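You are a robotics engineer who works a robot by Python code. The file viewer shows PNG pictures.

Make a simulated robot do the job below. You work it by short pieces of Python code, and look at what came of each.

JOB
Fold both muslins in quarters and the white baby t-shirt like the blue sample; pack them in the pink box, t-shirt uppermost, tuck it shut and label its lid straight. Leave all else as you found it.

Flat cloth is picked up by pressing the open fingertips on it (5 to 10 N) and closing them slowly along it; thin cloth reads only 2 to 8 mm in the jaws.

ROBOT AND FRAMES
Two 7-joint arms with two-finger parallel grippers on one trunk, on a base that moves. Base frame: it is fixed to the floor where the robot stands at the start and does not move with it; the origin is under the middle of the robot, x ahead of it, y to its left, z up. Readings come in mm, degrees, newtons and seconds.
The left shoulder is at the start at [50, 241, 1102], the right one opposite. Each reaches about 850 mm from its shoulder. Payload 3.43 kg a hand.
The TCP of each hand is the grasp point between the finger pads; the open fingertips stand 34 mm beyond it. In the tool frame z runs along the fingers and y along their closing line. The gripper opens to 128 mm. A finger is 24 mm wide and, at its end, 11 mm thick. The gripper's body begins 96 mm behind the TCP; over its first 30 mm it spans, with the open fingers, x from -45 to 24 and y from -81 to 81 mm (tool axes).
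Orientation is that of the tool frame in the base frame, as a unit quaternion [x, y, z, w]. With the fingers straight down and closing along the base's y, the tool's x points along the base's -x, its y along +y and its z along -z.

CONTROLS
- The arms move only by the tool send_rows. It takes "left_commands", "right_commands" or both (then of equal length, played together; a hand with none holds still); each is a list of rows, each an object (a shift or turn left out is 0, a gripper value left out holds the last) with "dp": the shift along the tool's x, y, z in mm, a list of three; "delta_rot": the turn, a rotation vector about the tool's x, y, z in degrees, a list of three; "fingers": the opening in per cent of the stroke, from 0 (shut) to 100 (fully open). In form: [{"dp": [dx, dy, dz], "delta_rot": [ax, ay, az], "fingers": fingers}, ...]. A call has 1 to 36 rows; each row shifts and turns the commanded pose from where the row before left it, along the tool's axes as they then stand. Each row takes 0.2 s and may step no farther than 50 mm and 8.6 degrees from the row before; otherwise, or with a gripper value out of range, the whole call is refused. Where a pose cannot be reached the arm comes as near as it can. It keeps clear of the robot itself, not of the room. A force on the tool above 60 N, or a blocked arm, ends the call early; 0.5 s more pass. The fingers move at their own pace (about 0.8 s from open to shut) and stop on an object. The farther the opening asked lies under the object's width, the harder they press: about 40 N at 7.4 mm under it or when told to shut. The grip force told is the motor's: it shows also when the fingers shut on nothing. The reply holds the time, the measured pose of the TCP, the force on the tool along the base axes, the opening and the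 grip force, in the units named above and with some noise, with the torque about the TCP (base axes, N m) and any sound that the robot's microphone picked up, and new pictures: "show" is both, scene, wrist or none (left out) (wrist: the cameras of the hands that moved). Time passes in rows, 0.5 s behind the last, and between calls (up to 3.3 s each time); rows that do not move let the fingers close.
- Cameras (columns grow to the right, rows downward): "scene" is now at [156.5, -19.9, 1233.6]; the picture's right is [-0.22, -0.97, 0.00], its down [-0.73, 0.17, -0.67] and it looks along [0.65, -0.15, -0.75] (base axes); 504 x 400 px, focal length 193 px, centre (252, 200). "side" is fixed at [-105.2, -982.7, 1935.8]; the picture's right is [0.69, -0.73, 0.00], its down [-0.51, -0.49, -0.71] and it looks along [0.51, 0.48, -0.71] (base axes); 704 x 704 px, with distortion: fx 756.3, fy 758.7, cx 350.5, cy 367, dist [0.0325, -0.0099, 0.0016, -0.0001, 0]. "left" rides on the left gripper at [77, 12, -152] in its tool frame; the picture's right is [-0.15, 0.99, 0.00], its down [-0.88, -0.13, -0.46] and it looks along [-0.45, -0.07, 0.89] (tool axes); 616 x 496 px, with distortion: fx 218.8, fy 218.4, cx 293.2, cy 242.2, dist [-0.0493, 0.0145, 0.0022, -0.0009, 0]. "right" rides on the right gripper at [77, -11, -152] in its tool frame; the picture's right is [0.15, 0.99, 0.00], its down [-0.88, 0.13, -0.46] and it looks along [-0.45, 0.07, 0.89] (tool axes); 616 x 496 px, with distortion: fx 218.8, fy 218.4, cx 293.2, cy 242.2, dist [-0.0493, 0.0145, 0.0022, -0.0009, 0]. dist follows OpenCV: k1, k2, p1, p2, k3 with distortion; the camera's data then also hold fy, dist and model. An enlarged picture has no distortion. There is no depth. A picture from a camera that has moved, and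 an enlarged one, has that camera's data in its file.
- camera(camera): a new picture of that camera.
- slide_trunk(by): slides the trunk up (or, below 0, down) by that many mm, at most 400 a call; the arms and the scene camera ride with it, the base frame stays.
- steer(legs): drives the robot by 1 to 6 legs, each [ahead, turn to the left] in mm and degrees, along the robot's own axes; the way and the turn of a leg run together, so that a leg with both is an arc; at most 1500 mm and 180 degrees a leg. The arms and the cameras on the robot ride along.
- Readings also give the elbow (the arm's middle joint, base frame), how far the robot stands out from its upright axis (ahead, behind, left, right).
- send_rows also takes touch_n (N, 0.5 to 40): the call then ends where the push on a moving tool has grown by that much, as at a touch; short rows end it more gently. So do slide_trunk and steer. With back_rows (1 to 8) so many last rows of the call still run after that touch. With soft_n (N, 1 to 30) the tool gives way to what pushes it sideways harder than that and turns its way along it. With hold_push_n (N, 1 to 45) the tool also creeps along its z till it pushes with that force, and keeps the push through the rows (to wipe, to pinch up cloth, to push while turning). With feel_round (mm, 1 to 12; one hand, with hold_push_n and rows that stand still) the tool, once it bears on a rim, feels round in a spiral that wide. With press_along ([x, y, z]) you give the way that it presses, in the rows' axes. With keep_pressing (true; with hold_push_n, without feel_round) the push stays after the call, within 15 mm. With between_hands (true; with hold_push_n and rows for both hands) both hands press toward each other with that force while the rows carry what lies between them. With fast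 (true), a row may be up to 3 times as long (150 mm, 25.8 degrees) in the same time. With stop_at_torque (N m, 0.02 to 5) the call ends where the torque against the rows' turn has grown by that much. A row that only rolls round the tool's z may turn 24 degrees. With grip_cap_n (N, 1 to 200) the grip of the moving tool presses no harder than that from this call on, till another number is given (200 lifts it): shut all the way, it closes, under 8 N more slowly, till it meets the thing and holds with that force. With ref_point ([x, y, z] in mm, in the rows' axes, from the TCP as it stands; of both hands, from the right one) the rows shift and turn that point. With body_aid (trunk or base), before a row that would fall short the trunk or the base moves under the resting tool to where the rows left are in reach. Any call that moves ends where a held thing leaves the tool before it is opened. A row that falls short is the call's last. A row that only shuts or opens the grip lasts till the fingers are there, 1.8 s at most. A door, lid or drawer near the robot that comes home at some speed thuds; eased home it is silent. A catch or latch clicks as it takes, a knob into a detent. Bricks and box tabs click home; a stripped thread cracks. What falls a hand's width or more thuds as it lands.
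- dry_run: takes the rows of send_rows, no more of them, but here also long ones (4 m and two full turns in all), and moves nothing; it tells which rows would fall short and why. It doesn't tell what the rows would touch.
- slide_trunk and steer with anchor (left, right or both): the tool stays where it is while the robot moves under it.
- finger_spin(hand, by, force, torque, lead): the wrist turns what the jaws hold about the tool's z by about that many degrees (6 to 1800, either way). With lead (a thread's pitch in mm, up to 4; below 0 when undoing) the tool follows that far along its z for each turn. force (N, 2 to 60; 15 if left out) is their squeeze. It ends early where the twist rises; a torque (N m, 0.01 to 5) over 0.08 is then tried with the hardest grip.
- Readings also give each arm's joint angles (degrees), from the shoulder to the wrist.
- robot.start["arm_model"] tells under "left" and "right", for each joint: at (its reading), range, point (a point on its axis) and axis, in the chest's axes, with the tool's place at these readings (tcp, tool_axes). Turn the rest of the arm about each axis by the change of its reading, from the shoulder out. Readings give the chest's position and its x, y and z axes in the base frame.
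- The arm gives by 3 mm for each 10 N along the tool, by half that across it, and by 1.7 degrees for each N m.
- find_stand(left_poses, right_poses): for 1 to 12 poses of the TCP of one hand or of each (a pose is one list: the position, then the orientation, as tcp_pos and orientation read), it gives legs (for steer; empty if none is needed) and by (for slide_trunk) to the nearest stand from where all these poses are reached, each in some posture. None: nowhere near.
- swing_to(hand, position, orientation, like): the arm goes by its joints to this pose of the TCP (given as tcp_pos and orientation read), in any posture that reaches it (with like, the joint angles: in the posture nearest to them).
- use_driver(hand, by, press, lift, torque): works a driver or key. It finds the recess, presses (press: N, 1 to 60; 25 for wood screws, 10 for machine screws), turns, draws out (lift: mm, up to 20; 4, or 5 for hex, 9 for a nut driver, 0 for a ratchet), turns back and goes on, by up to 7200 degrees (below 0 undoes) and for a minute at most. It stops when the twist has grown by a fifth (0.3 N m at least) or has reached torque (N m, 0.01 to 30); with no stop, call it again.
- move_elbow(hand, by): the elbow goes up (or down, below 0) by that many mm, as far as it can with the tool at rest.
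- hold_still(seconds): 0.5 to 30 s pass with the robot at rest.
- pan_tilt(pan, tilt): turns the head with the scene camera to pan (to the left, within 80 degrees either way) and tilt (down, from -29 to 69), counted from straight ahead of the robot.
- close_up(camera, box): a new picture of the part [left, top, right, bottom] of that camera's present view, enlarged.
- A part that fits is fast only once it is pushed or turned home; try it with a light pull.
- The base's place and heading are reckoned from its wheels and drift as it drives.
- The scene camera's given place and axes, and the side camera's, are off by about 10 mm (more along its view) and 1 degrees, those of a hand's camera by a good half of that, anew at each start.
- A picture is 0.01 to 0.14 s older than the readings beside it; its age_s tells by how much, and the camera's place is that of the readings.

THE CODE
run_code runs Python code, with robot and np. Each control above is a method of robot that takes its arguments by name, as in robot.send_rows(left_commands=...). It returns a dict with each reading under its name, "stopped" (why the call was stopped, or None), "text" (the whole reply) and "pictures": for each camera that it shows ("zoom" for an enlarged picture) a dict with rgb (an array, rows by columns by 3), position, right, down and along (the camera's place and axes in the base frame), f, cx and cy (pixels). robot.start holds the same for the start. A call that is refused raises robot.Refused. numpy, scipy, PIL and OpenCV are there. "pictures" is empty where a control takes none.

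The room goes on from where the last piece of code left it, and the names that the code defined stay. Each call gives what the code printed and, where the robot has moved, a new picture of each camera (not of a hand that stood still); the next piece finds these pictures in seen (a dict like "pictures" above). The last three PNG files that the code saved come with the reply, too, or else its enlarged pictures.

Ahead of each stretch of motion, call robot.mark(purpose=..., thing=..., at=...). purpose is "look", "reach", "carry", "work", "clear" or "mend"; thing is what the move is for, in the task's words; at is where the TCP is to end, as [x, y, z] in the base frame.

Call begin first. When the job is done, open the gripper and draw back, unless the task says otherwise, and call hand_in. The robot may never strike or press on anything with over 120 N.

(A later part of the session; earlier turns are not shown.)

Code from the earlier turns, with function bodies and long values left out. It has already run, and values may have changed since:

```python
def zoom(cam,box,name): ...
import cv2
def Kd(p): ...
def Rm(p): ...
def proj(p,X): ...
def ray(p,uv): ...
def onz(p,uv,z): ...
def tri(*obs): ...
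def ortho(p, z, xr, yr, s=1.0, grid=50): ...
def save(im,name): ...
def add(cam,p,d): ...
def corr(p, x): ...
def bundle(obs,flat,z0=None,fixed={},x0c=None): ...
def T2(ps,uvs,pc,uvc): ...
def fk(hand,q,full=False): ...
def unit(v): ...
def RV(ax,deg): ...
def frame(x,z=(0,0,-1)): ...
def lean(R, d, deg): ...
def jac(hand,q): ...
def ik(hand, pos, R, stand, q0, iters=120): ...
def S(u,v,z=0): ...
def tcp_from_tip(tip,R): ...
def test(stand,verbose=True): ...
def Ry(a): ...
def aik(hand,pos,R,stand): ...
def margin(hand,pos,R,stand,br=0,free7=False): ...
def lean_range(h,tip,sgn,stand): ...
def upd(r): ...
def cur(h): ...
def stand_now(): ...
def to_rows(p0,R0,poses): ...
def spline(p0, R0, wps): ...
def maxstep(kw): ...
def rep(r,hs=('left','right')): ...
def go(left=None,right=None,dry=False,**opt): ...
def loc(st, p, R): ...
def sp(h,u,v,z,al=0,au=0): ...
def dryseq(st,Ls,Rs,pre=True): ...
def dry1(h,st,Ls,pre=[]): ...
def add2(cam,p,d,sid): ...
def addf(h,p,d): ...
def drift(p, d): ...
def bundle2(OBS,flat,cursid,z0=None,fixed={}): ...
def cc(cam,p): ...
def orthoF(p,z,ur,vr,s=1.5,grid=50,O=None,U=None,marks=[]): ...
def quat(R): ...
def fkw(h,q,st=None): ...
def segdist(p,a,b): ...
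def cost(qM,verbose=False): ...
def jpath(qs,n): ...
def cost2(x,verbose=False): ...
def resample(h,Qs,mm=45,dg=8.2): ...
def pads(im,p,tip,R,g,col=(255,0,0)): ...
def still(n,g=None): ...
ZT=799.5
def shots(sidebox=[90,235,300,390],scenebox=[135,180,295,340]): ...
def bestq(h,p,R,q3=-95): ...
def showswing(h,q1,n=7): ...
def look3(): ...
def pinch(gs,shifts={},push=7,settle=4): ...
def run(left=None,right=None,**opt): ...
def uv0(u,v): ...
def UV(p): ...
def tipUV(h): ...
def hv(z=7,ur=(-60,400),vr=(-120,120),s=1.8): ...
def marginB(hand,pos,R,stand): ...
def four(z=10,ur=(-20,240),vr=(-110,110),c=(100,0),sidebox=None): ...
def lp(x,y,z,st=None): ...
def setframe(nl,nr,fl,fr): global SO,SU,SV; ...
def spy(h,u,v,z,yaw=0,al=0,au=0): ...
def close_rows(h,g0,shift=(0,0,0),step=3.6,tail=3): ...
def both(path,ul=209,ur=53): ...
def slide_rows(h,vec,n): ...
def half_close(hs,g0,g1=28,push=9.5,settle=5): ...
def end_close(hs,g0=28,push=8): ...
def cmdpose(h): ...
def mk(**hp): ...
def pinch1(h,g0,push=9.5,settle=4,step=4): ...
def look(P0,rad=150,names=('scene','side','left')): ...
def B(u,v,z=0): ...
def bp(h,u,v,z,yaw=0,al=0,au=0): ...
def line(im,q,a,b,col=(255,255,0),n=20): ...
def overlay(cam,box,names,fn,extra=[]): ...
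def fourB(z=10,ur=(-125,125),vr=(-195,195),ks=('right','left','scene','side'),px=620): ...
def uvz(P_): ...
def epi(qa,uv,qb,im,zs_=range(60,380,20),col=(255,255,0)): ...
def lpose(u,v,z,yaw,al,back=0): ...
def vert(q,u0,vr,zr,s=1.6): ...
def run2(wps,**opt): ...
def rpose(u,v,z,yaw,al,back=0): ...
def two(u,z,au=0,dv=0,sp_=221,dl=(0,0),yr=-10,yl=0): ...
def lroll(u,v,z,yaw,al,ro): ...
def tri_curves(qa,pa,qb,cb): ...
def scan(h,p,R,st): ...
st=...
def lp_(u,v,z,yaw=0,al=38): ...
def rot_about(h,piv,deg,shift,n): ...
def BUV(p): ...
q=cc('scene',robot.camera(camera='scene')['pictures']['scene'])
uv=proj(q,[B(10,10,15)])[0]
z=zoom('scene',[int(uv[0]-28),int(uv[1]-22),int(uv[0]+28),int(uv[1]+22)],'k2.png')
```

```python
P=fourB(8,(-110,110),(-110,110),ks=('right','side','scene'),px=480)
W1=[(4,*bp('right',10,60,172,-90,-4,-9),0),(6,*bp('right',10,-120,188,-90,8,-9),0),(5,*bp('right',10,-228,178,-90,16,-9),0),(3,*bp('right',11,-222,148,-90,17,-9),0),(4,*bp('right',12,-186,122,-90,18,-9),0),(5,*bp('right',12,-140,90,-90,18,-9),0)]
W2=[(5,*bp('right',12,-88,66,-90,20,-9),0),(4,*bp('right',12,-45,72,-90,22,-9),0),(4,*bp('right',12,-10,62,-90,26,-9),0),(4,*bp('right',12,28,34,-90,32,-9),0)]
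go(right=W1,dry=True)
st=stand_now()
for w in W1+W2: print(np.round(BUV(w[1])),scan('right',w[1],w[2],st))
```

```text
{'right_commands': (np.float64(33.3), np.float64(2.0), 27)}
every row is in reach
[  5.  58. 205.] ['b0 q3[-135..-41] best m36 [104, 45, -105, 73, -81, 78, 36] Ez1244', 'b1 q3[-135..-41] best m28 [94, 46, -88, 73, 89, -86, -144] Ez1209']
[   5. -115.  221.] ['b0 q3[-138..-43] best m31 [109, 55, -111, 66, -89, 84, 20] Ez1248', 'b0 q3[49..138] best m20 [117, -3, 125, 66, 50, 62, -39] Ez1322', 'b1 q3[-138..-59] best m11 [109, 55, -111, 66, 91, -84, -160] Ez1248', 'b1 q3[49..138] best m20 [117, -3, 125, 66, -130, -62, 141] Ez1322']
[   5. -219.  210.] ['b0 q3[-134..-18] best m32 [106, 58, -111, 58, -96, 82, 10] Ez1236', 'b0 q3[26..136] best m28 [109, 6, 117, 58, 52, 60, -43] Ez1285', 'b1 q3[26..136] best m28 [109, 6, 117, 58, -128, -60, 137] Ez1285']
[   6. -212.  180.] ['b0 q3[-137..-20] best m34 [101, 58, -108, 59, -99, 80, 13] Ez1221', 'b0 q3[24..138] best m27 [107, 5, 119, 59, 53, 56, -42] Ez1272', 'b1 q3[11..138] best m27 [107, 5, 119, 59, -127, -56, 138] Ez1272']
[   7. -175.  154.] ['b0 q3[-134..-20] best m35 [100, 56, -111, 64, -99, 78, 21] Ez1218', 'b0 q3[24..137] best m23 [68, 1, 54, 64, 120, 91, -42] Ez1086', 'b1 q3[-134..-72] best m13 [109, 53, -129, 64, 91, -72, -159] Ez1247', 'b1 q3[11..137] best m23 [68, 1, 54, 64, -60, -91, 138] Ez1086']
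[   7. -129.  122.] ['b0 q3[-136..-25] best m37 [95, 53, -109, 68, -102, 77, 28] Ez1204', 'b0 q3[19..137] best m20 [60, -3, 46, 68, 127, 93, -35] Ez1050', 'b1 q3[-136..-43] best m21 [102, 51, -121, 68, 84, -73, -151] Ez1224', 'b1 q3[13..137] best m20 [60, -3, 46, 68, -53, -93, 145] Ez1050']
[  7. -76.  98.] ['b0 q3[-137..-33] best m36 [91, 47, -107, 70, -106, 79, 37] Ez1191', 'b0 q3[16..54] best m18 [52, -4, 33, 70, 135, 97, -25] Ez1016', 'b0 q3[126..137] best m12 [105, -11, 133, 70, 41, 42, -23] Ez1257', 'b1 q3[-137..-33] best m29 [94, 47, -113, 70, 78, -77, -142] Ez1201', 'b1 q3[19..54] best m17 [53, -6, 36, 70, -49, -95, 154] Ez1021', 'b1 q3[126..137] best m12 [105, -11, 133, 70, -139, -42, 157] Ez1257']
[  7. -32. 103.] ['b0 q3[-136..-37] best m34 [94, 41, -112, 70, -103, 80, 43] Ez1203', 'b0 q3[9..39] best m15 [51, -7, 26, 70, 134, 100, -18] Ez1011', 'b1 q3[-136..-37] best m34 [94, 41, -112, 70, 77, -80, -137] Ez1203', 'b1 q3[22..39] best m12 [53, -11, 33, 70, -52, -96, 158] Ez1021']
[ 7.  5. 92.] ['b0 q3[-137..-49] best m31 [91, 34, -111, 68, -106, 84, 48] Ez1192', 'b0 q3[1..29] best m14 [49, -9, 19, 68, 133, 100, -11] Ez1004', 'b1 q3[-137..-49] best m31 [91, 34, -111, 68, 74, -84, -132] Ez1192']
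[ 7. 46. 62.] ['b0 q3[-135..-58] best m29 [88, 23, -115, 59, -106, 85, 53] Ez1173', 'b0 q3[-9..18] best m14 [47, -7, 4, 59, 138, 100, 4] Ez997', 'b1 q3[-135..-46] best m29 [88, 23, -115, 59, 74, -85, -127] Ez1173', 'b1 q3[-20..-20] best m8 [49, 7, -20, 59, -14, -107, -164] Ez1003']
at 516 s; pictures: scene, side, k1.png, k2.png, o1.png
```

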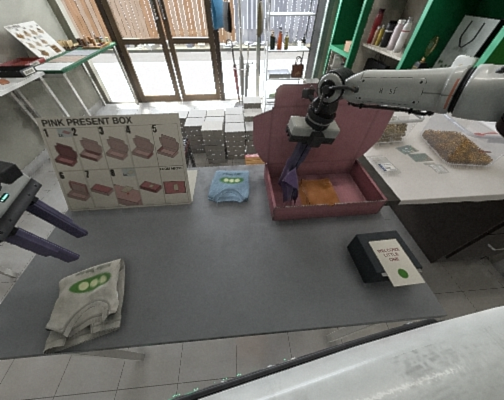

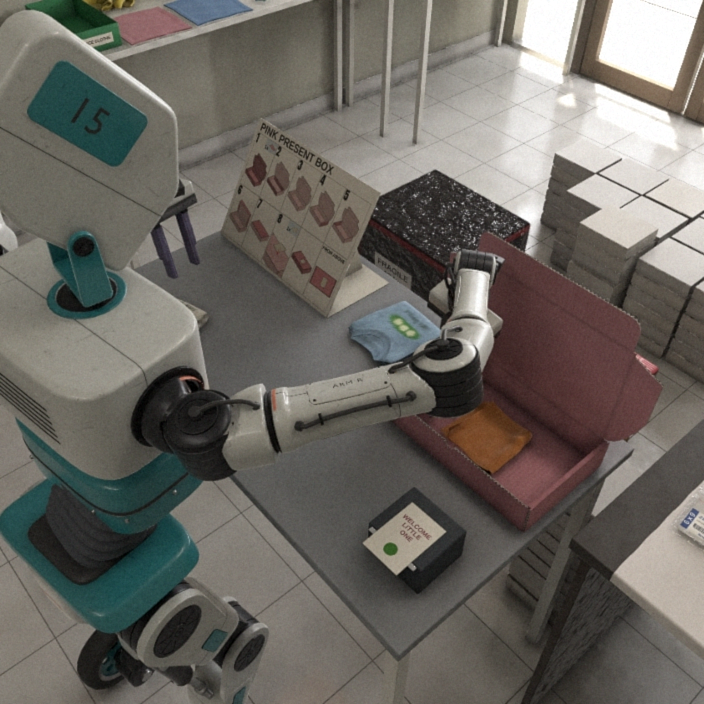

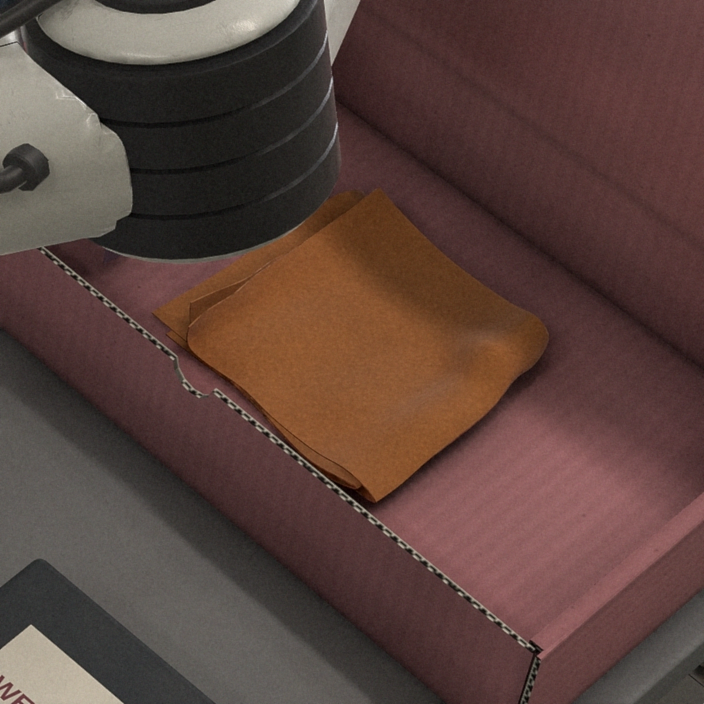

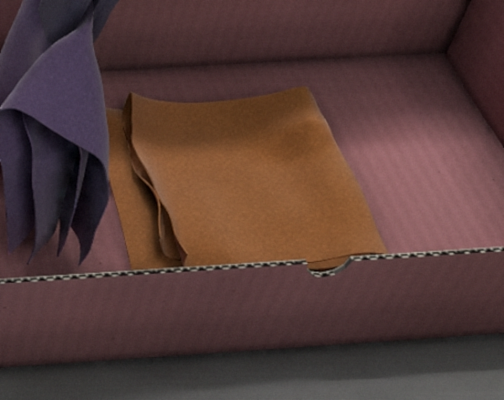

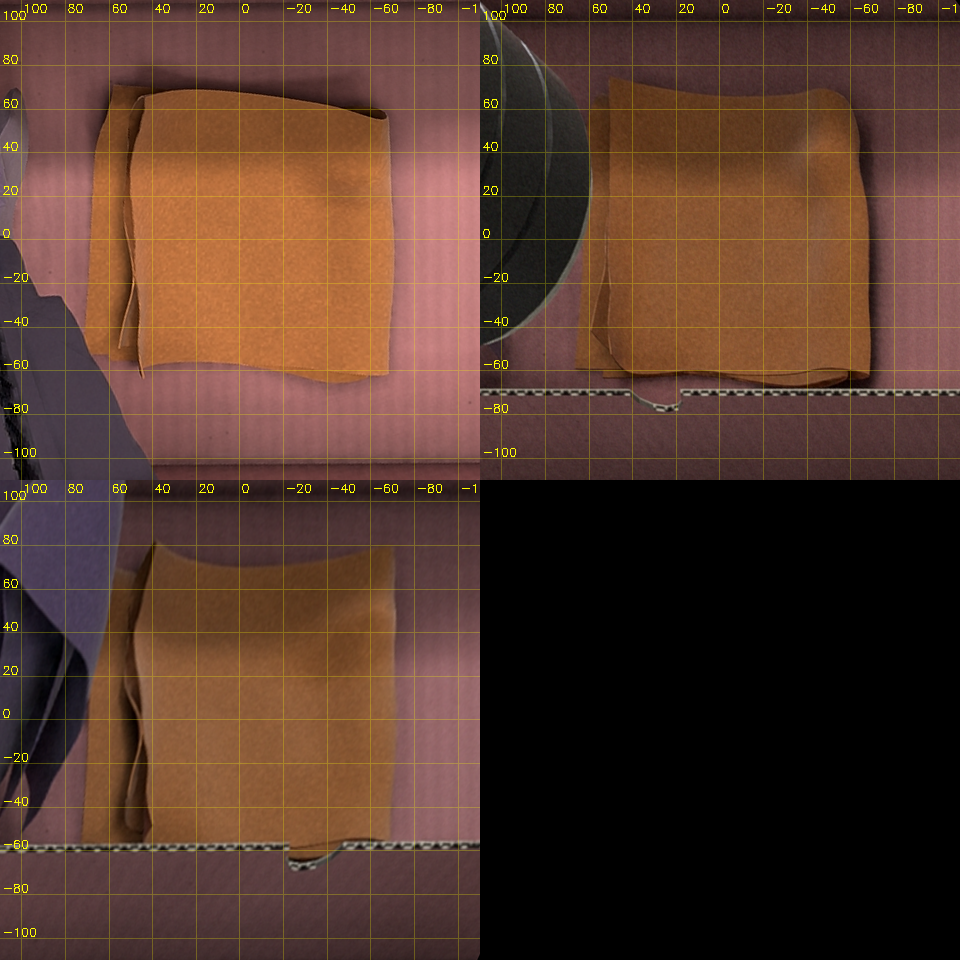

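```python
robot.mark(purpose='carry',thing='purple muslin',at=W1[-1][1].tolist())
r=run(right=W1)
P=look(B(0,-160,70),140,('scene','side','right'))
```

```text
t 521.4 stopped: None
  right tcp [ 725.5 -656.5  920.8] tip [ 729.4 -667.2  888.8] F [ 0.3 -0.8  1.5] gap 2.3 grip 39.6 q [ 102.   51. -121.   68.  -95.   73.   29.] elb [ 416. -646. 1225.]
  | right joints allow a turn about the tool's z of: [140.0, -200.0]
at 522 s; pictures: scene, right, side, k0.png, k1.png, k2.png
```

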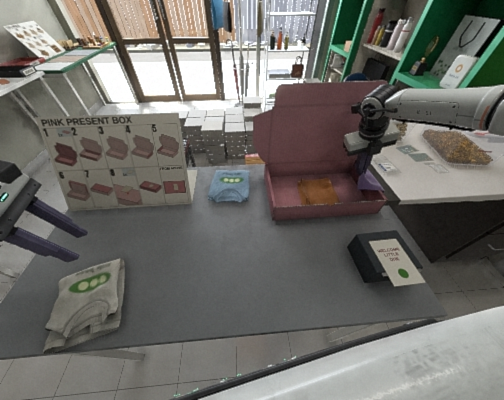

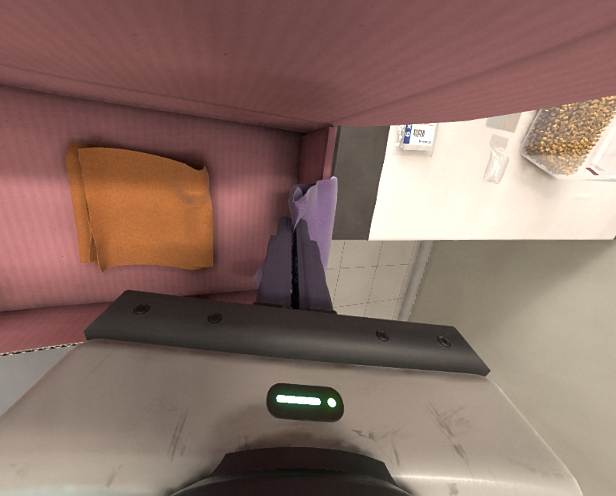

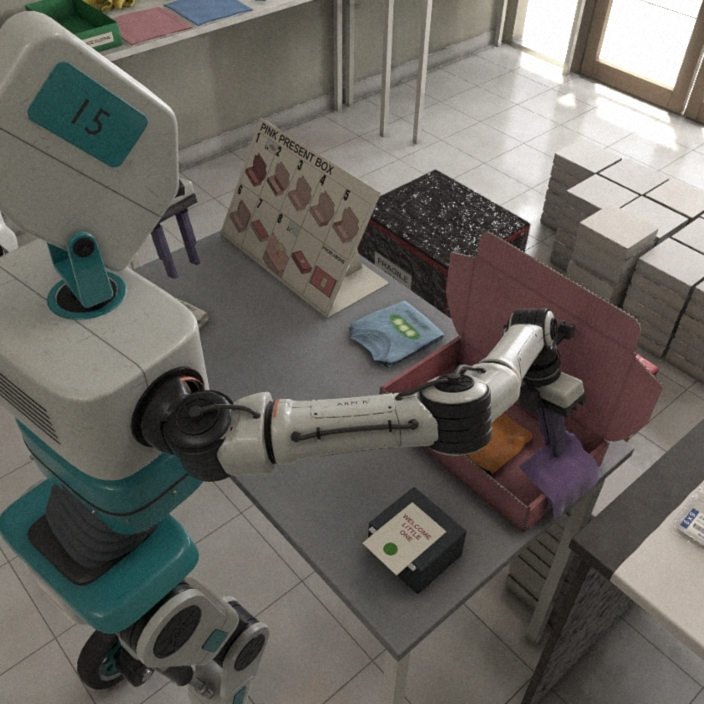

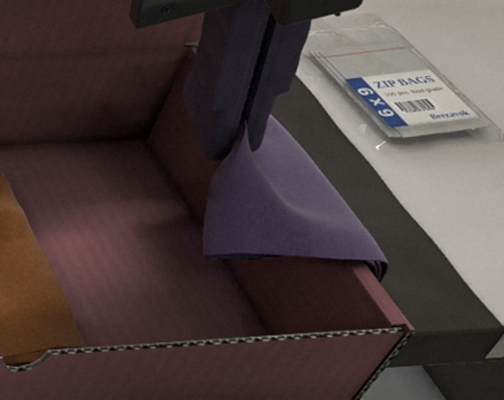

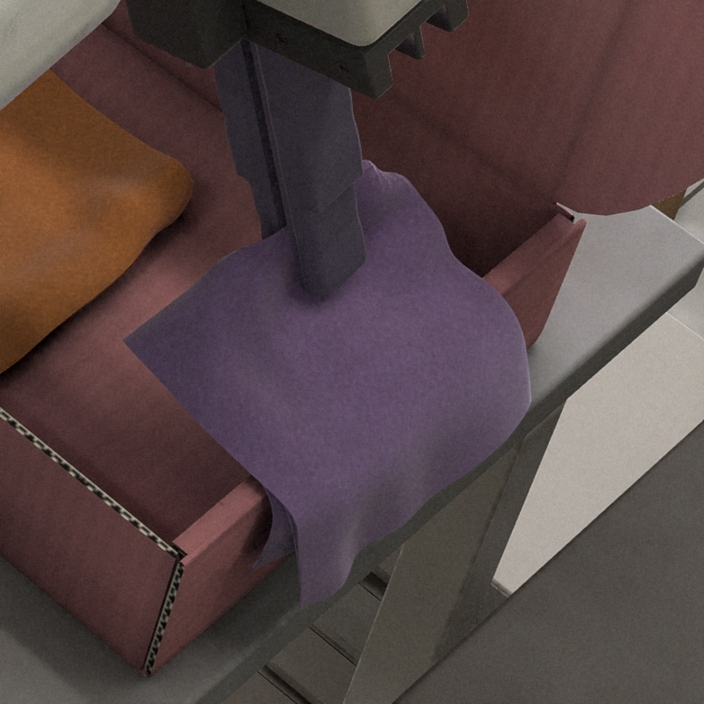

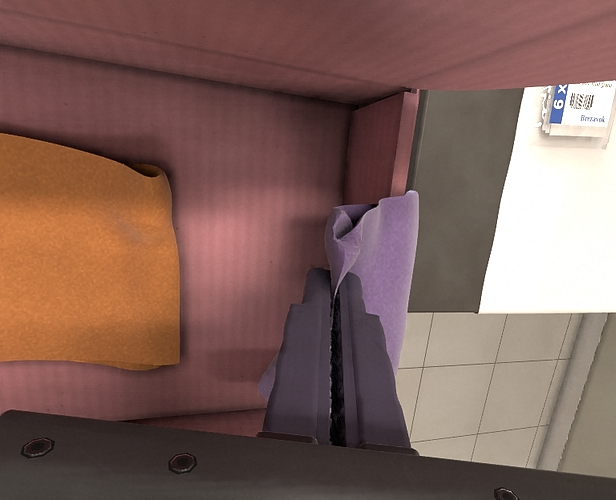

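```python
robot.mark(purpose='carry',thing='purple muslin',at=bp('right',14,-28,68,-90,24,-9)[0].tolist())
r=run(right=[(5,*bp('right',13,-90,66,-90,20,-9),0),(3,*bp('right',14,-60,68,-90,22,-9),0),(3,*bp('right',14,-28,68,-90,24,-9),0)])
P=look(B(0,-50,35),130,('scene','side','right'))
```

```text
t 524.4 stopped: None
  right tcp [ 740.5 -542.5  897.9] tip [ 744.  -556.9  867.3] F [ 0.5 -0.5  0.9] gap 2.3 grip 40.1 q [  98.   35. -121.   68.  -98.   78.   47.] elb [ 468. -576. 1216.]
  | right joints allow a turn about the tool's z of: [120.0, -220.0]
at 524 s; pictures: scene, right, side, k0.png, k1.png, k2.png
```

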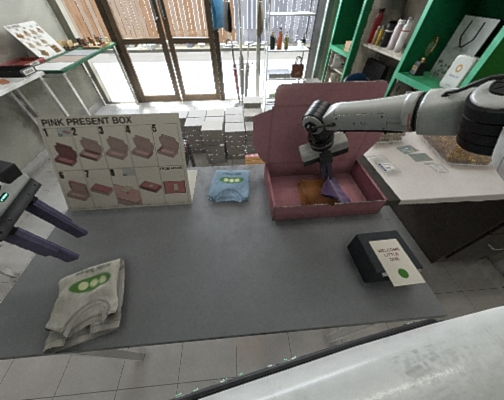

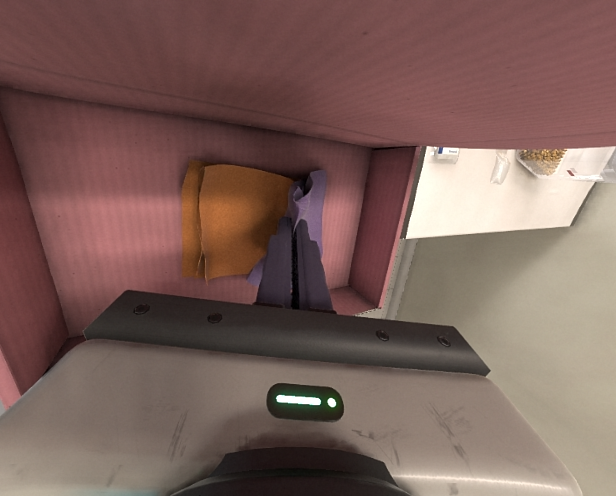

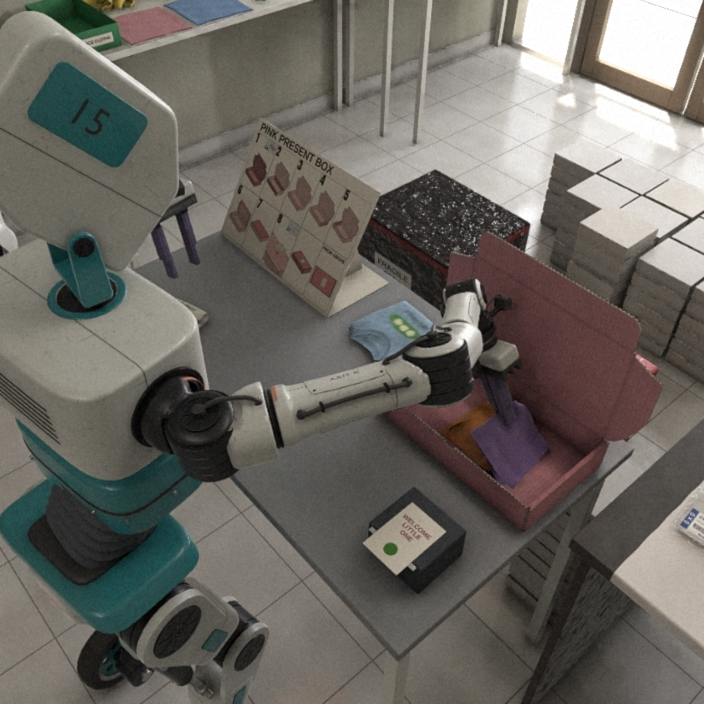

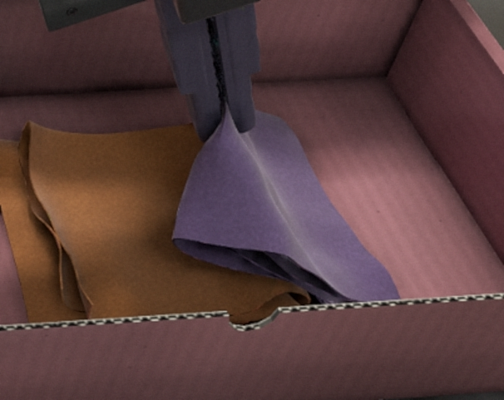

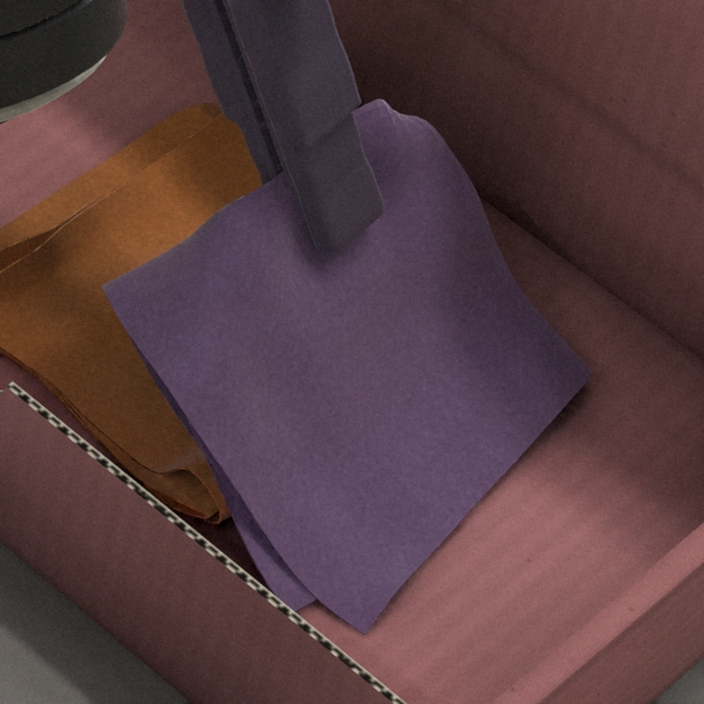

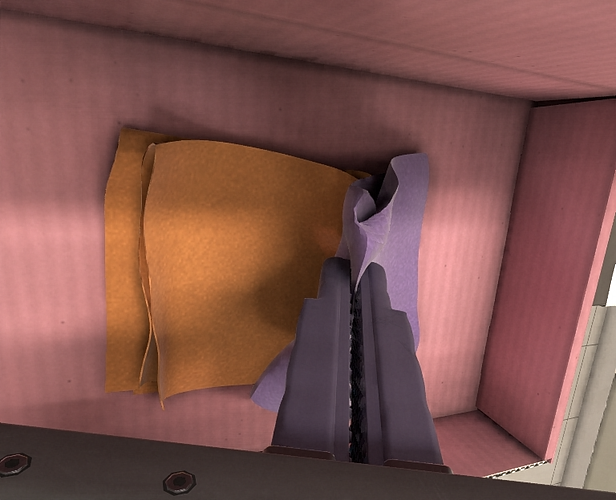

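```python
robot.mark(purpose='carry',thing='purple muslin',at=bp('right',15,-8,78,-90,26,-8)[0].tolist())
r=run(right=[(2,*bp('right',14,-27,79,-90,24,-9),0),(3,*bp('right',15,-8,78,-90,26,-8),0)])
P=look(B(0,-30,35),130,('scene','side','right'))
```

```text
t 526.1 stopped: None
  right tcp [ 742.3 -521.6  908. ] tip [ 745.3 -536.9  877.8] F [-0.4 -1.2  1.9] gap 2.3 grip 39.8 q [  99.   31. -122.   66.  -96.   80.   48.] elb [ 477. -556. 1223.]
  | right joints allow a turn about the tool's z of: [120.0, -220.0]
at 526 s; pictures: scene, right, side, k0.png, k1.png, k2.png
```

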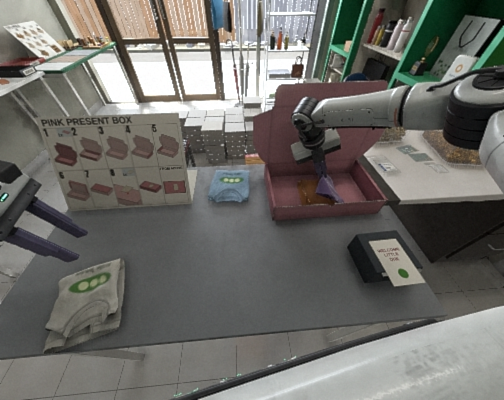

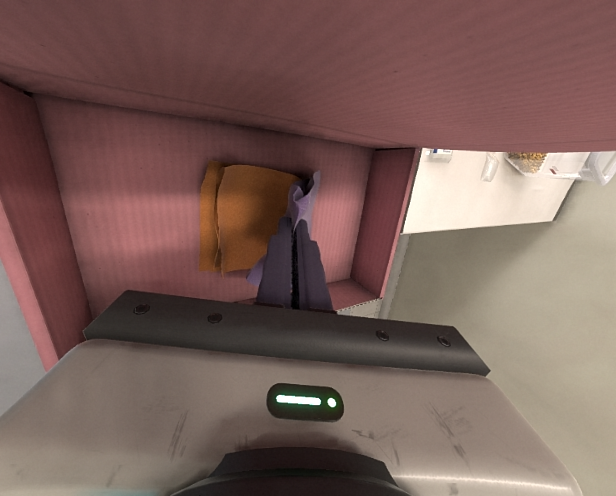

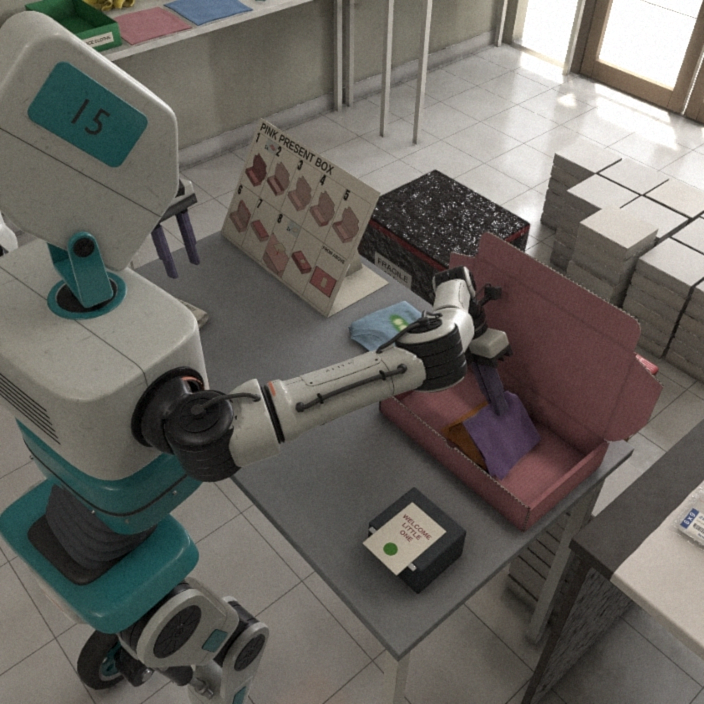

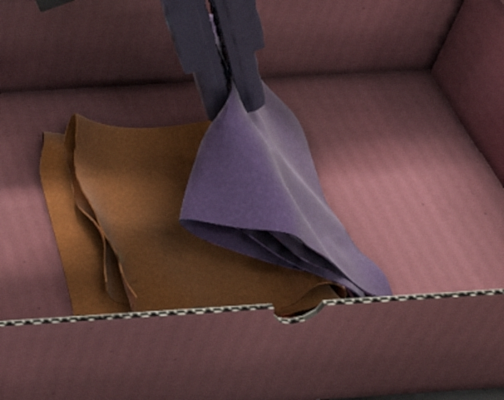

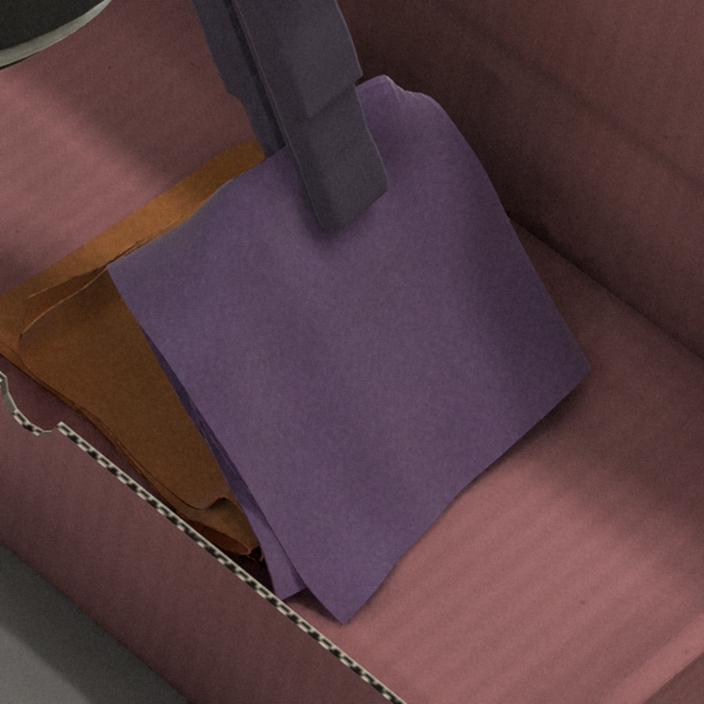

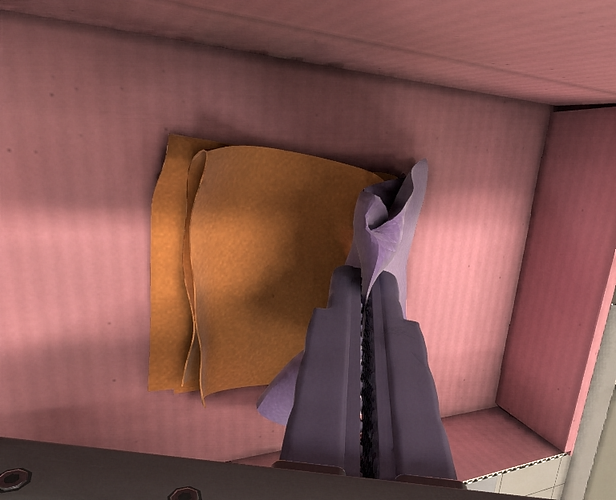

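```python
robot.mark(purpose='carry',thing='purple muslin',at=bp('right',15,20,34,-90,35,-7)[0].tolist())
r=run(right=[(3,*bp('right',15,8,58,-90,31,-8),0),(3,*bp('right',15,20,35,-90,35,-7),0)])
P=look(B(0,-10,25),120,('scene','side','right'))
```

```text
t 527.6 stopped: None
  right tcp [ 747.  -489.   862.2] tip [ 748.7 -508.6  834.5] F [ 0.7 -1.8  2.3] gap 2.3 grip 39.8 q [  90.   18. -124.   53.  -98.   84.   50.] elb [ 500. -489. 1182.]
  | right joints allow a turn about the tool's z of: [120.0, -220.0]
at 528 s; pictures: scene, right, side, k0.png, k1.png, k2.png
```

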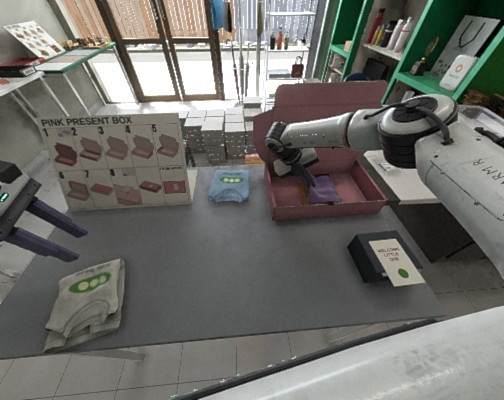

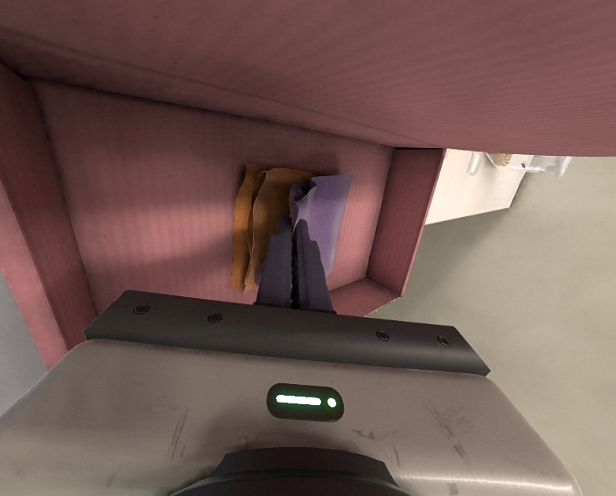

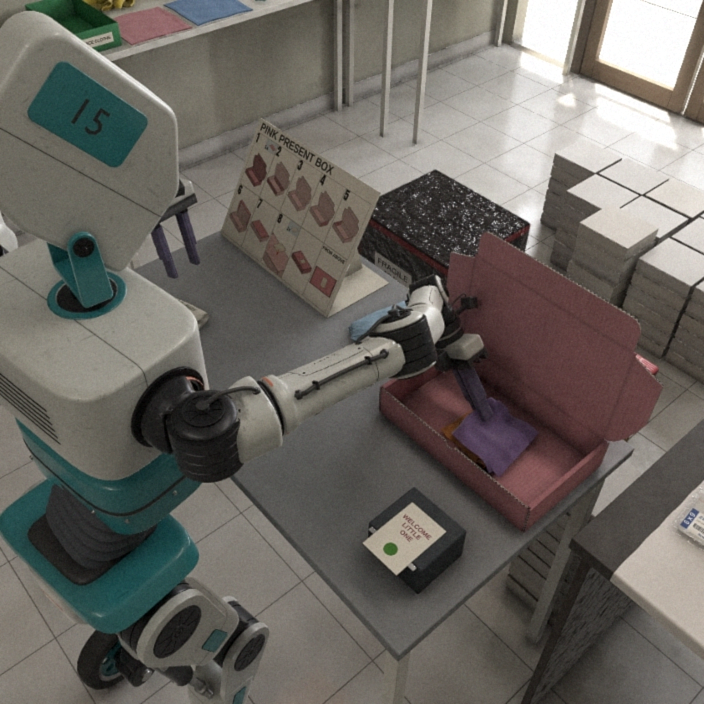

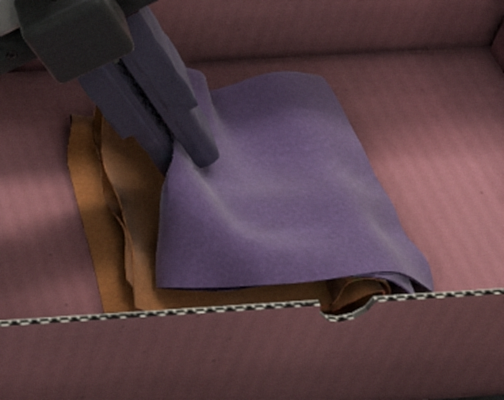

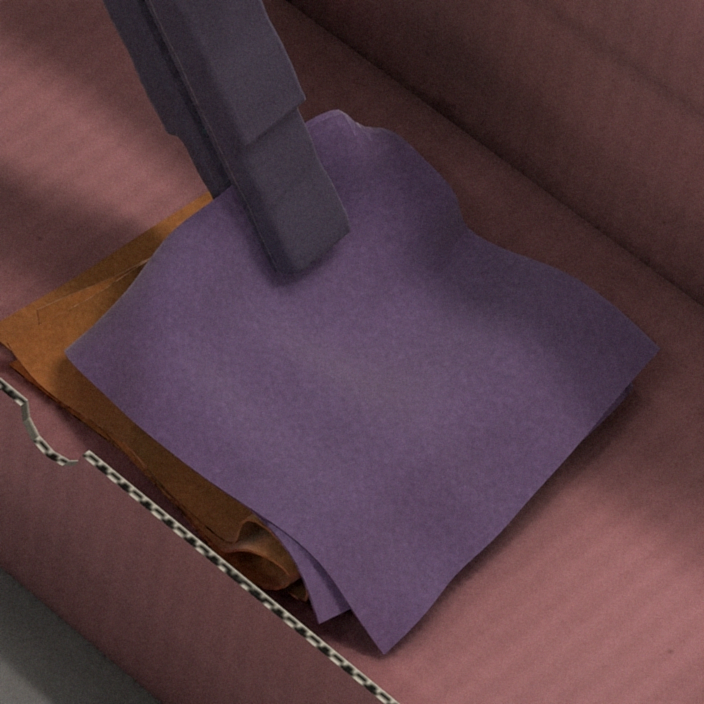

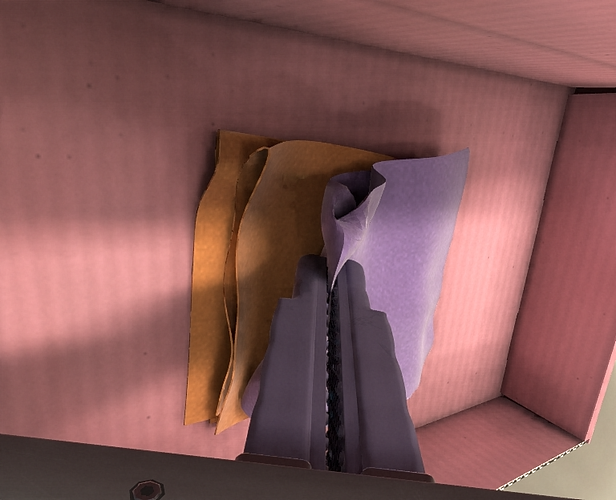

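```python
robot.mark(purpose='clear',thing='purple muslin',at=bp('right',-120,70,190,-80,8,-6)[0].tolist())
r=run(right=[(3,*bp('right',15,22,37,-90,35,-7),18),(4,*bp('right',14,50,52,-90,32,-7),22),(4,*bp('right',5,72,95,-90,22,-7),24),(6,*bp('right',-120,90,185,-84,8,-6),24)])
P=fourB(18,(-110,110),(-130,110),ks=('right','side','scene'),px=520)
```

```text
t 531.6 stopped: None
  right tcp [ 617.3 -421.8 1018.2] tip [ 620.6 -426.9  984.7] F [ 1.  -0.7  0.6] gap 22.3 grip 0.0 q [ 114.   47. -111.  104.  -84.   88.   58.] elb [ 418. -628. 1278.]
  | right joints allow a turn about the tool's z of: [110.0, -230.0]
at 532 s; pictures: scene, right, side, k1.png, k2.png, o1.png
```

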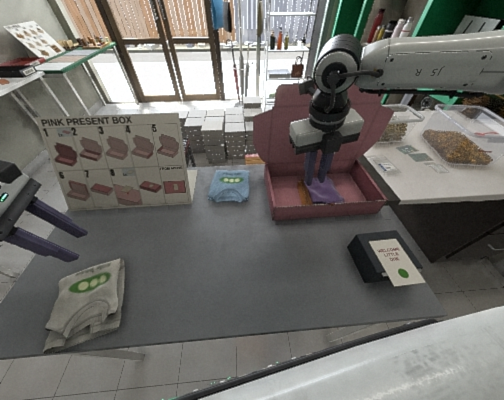

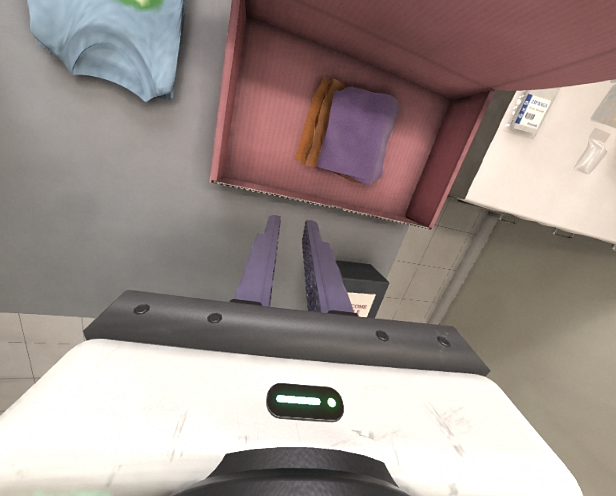

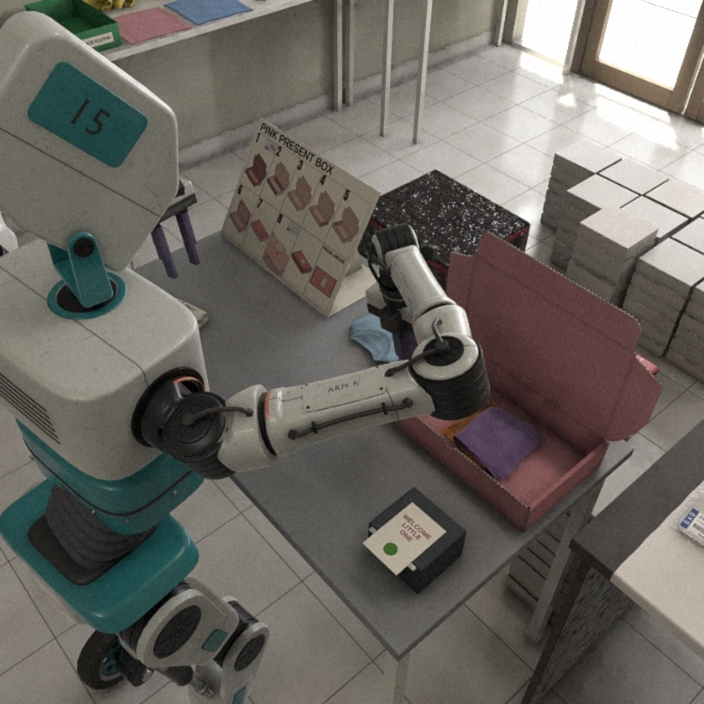

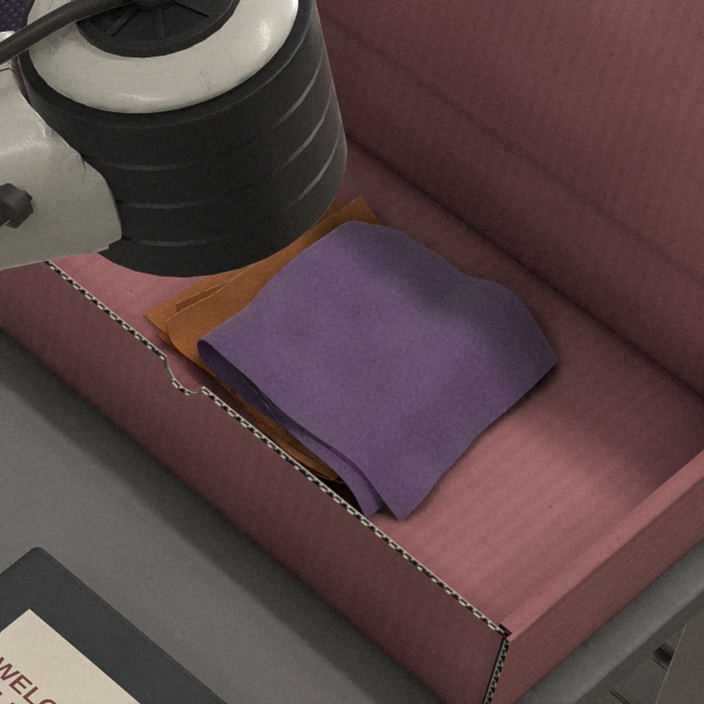

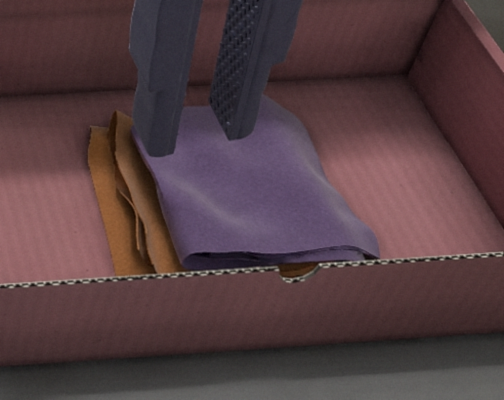

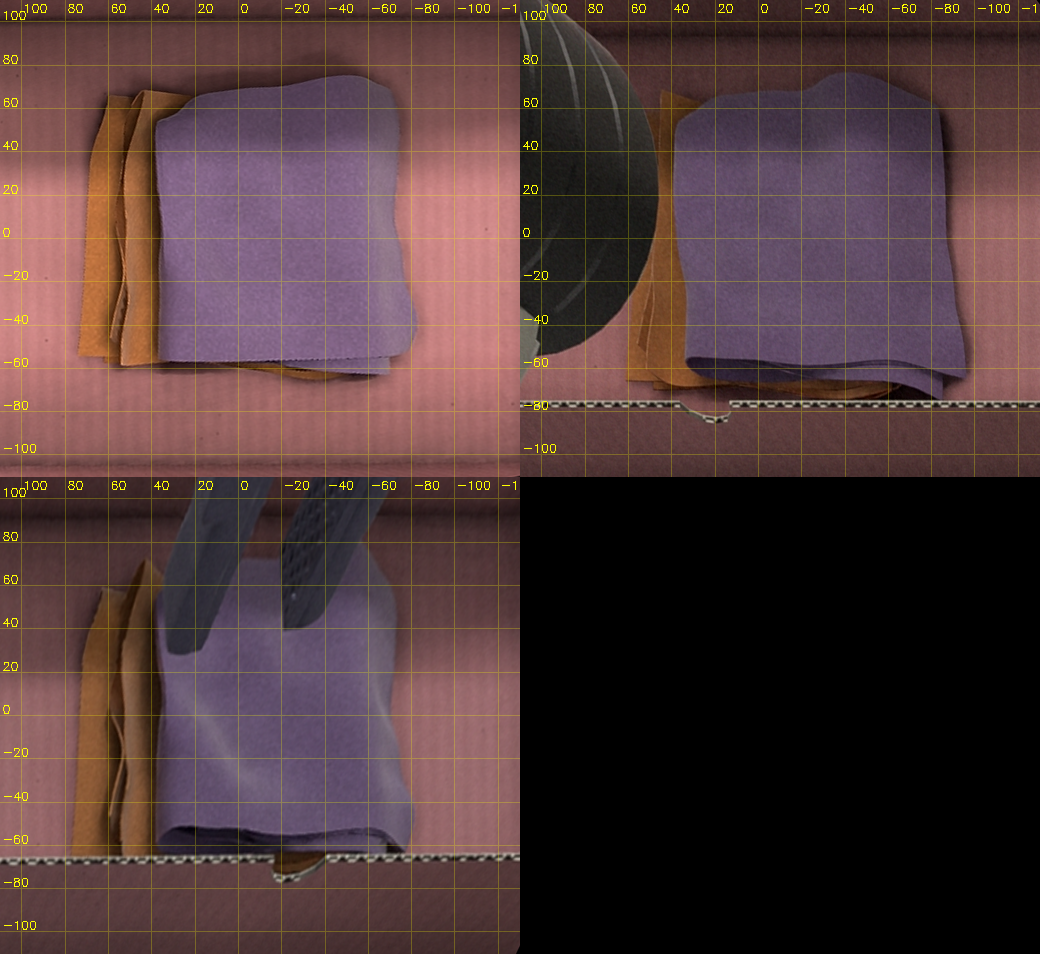

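```python
ur=(-40,220); vr=(270,510)
P={}
for k in ('left','scene'):
    p=robot.camera(camera=k)['pictures'][k]; q=cc(k,p)
    uv=proj(q,[S(u,v,10) for u in ur for v in vr]); H,W=p['rgb'].shape[:2]
    box=[max(0,uv[:,0].min()),max(0,uv[:,1].min()),min(W,uv[:,0].max()),min(H,uv[:,1].max())]
    P[k]=robot.close_up(camera=k,box=[int(x) for x in box])['pictures']['zoom']
save(np.clip(P['left']['rgb']*1.4,0,255).astype(np.uint8),'k0.png'); save(np.clip(cv2.resize(P['scene']['rgb'],None,fx=1.5,fy=1.5)*1.5,0,255).astype(np.uint8),'k1.png')
save(np.hstack([orthoF(cc(k,P[k]),ZT+12,ur,vr,2.4,grid=20) for k in P]),'o1.png')
```

```text
at 532 s; pictures: k0.png, k1.png, o1.png
```

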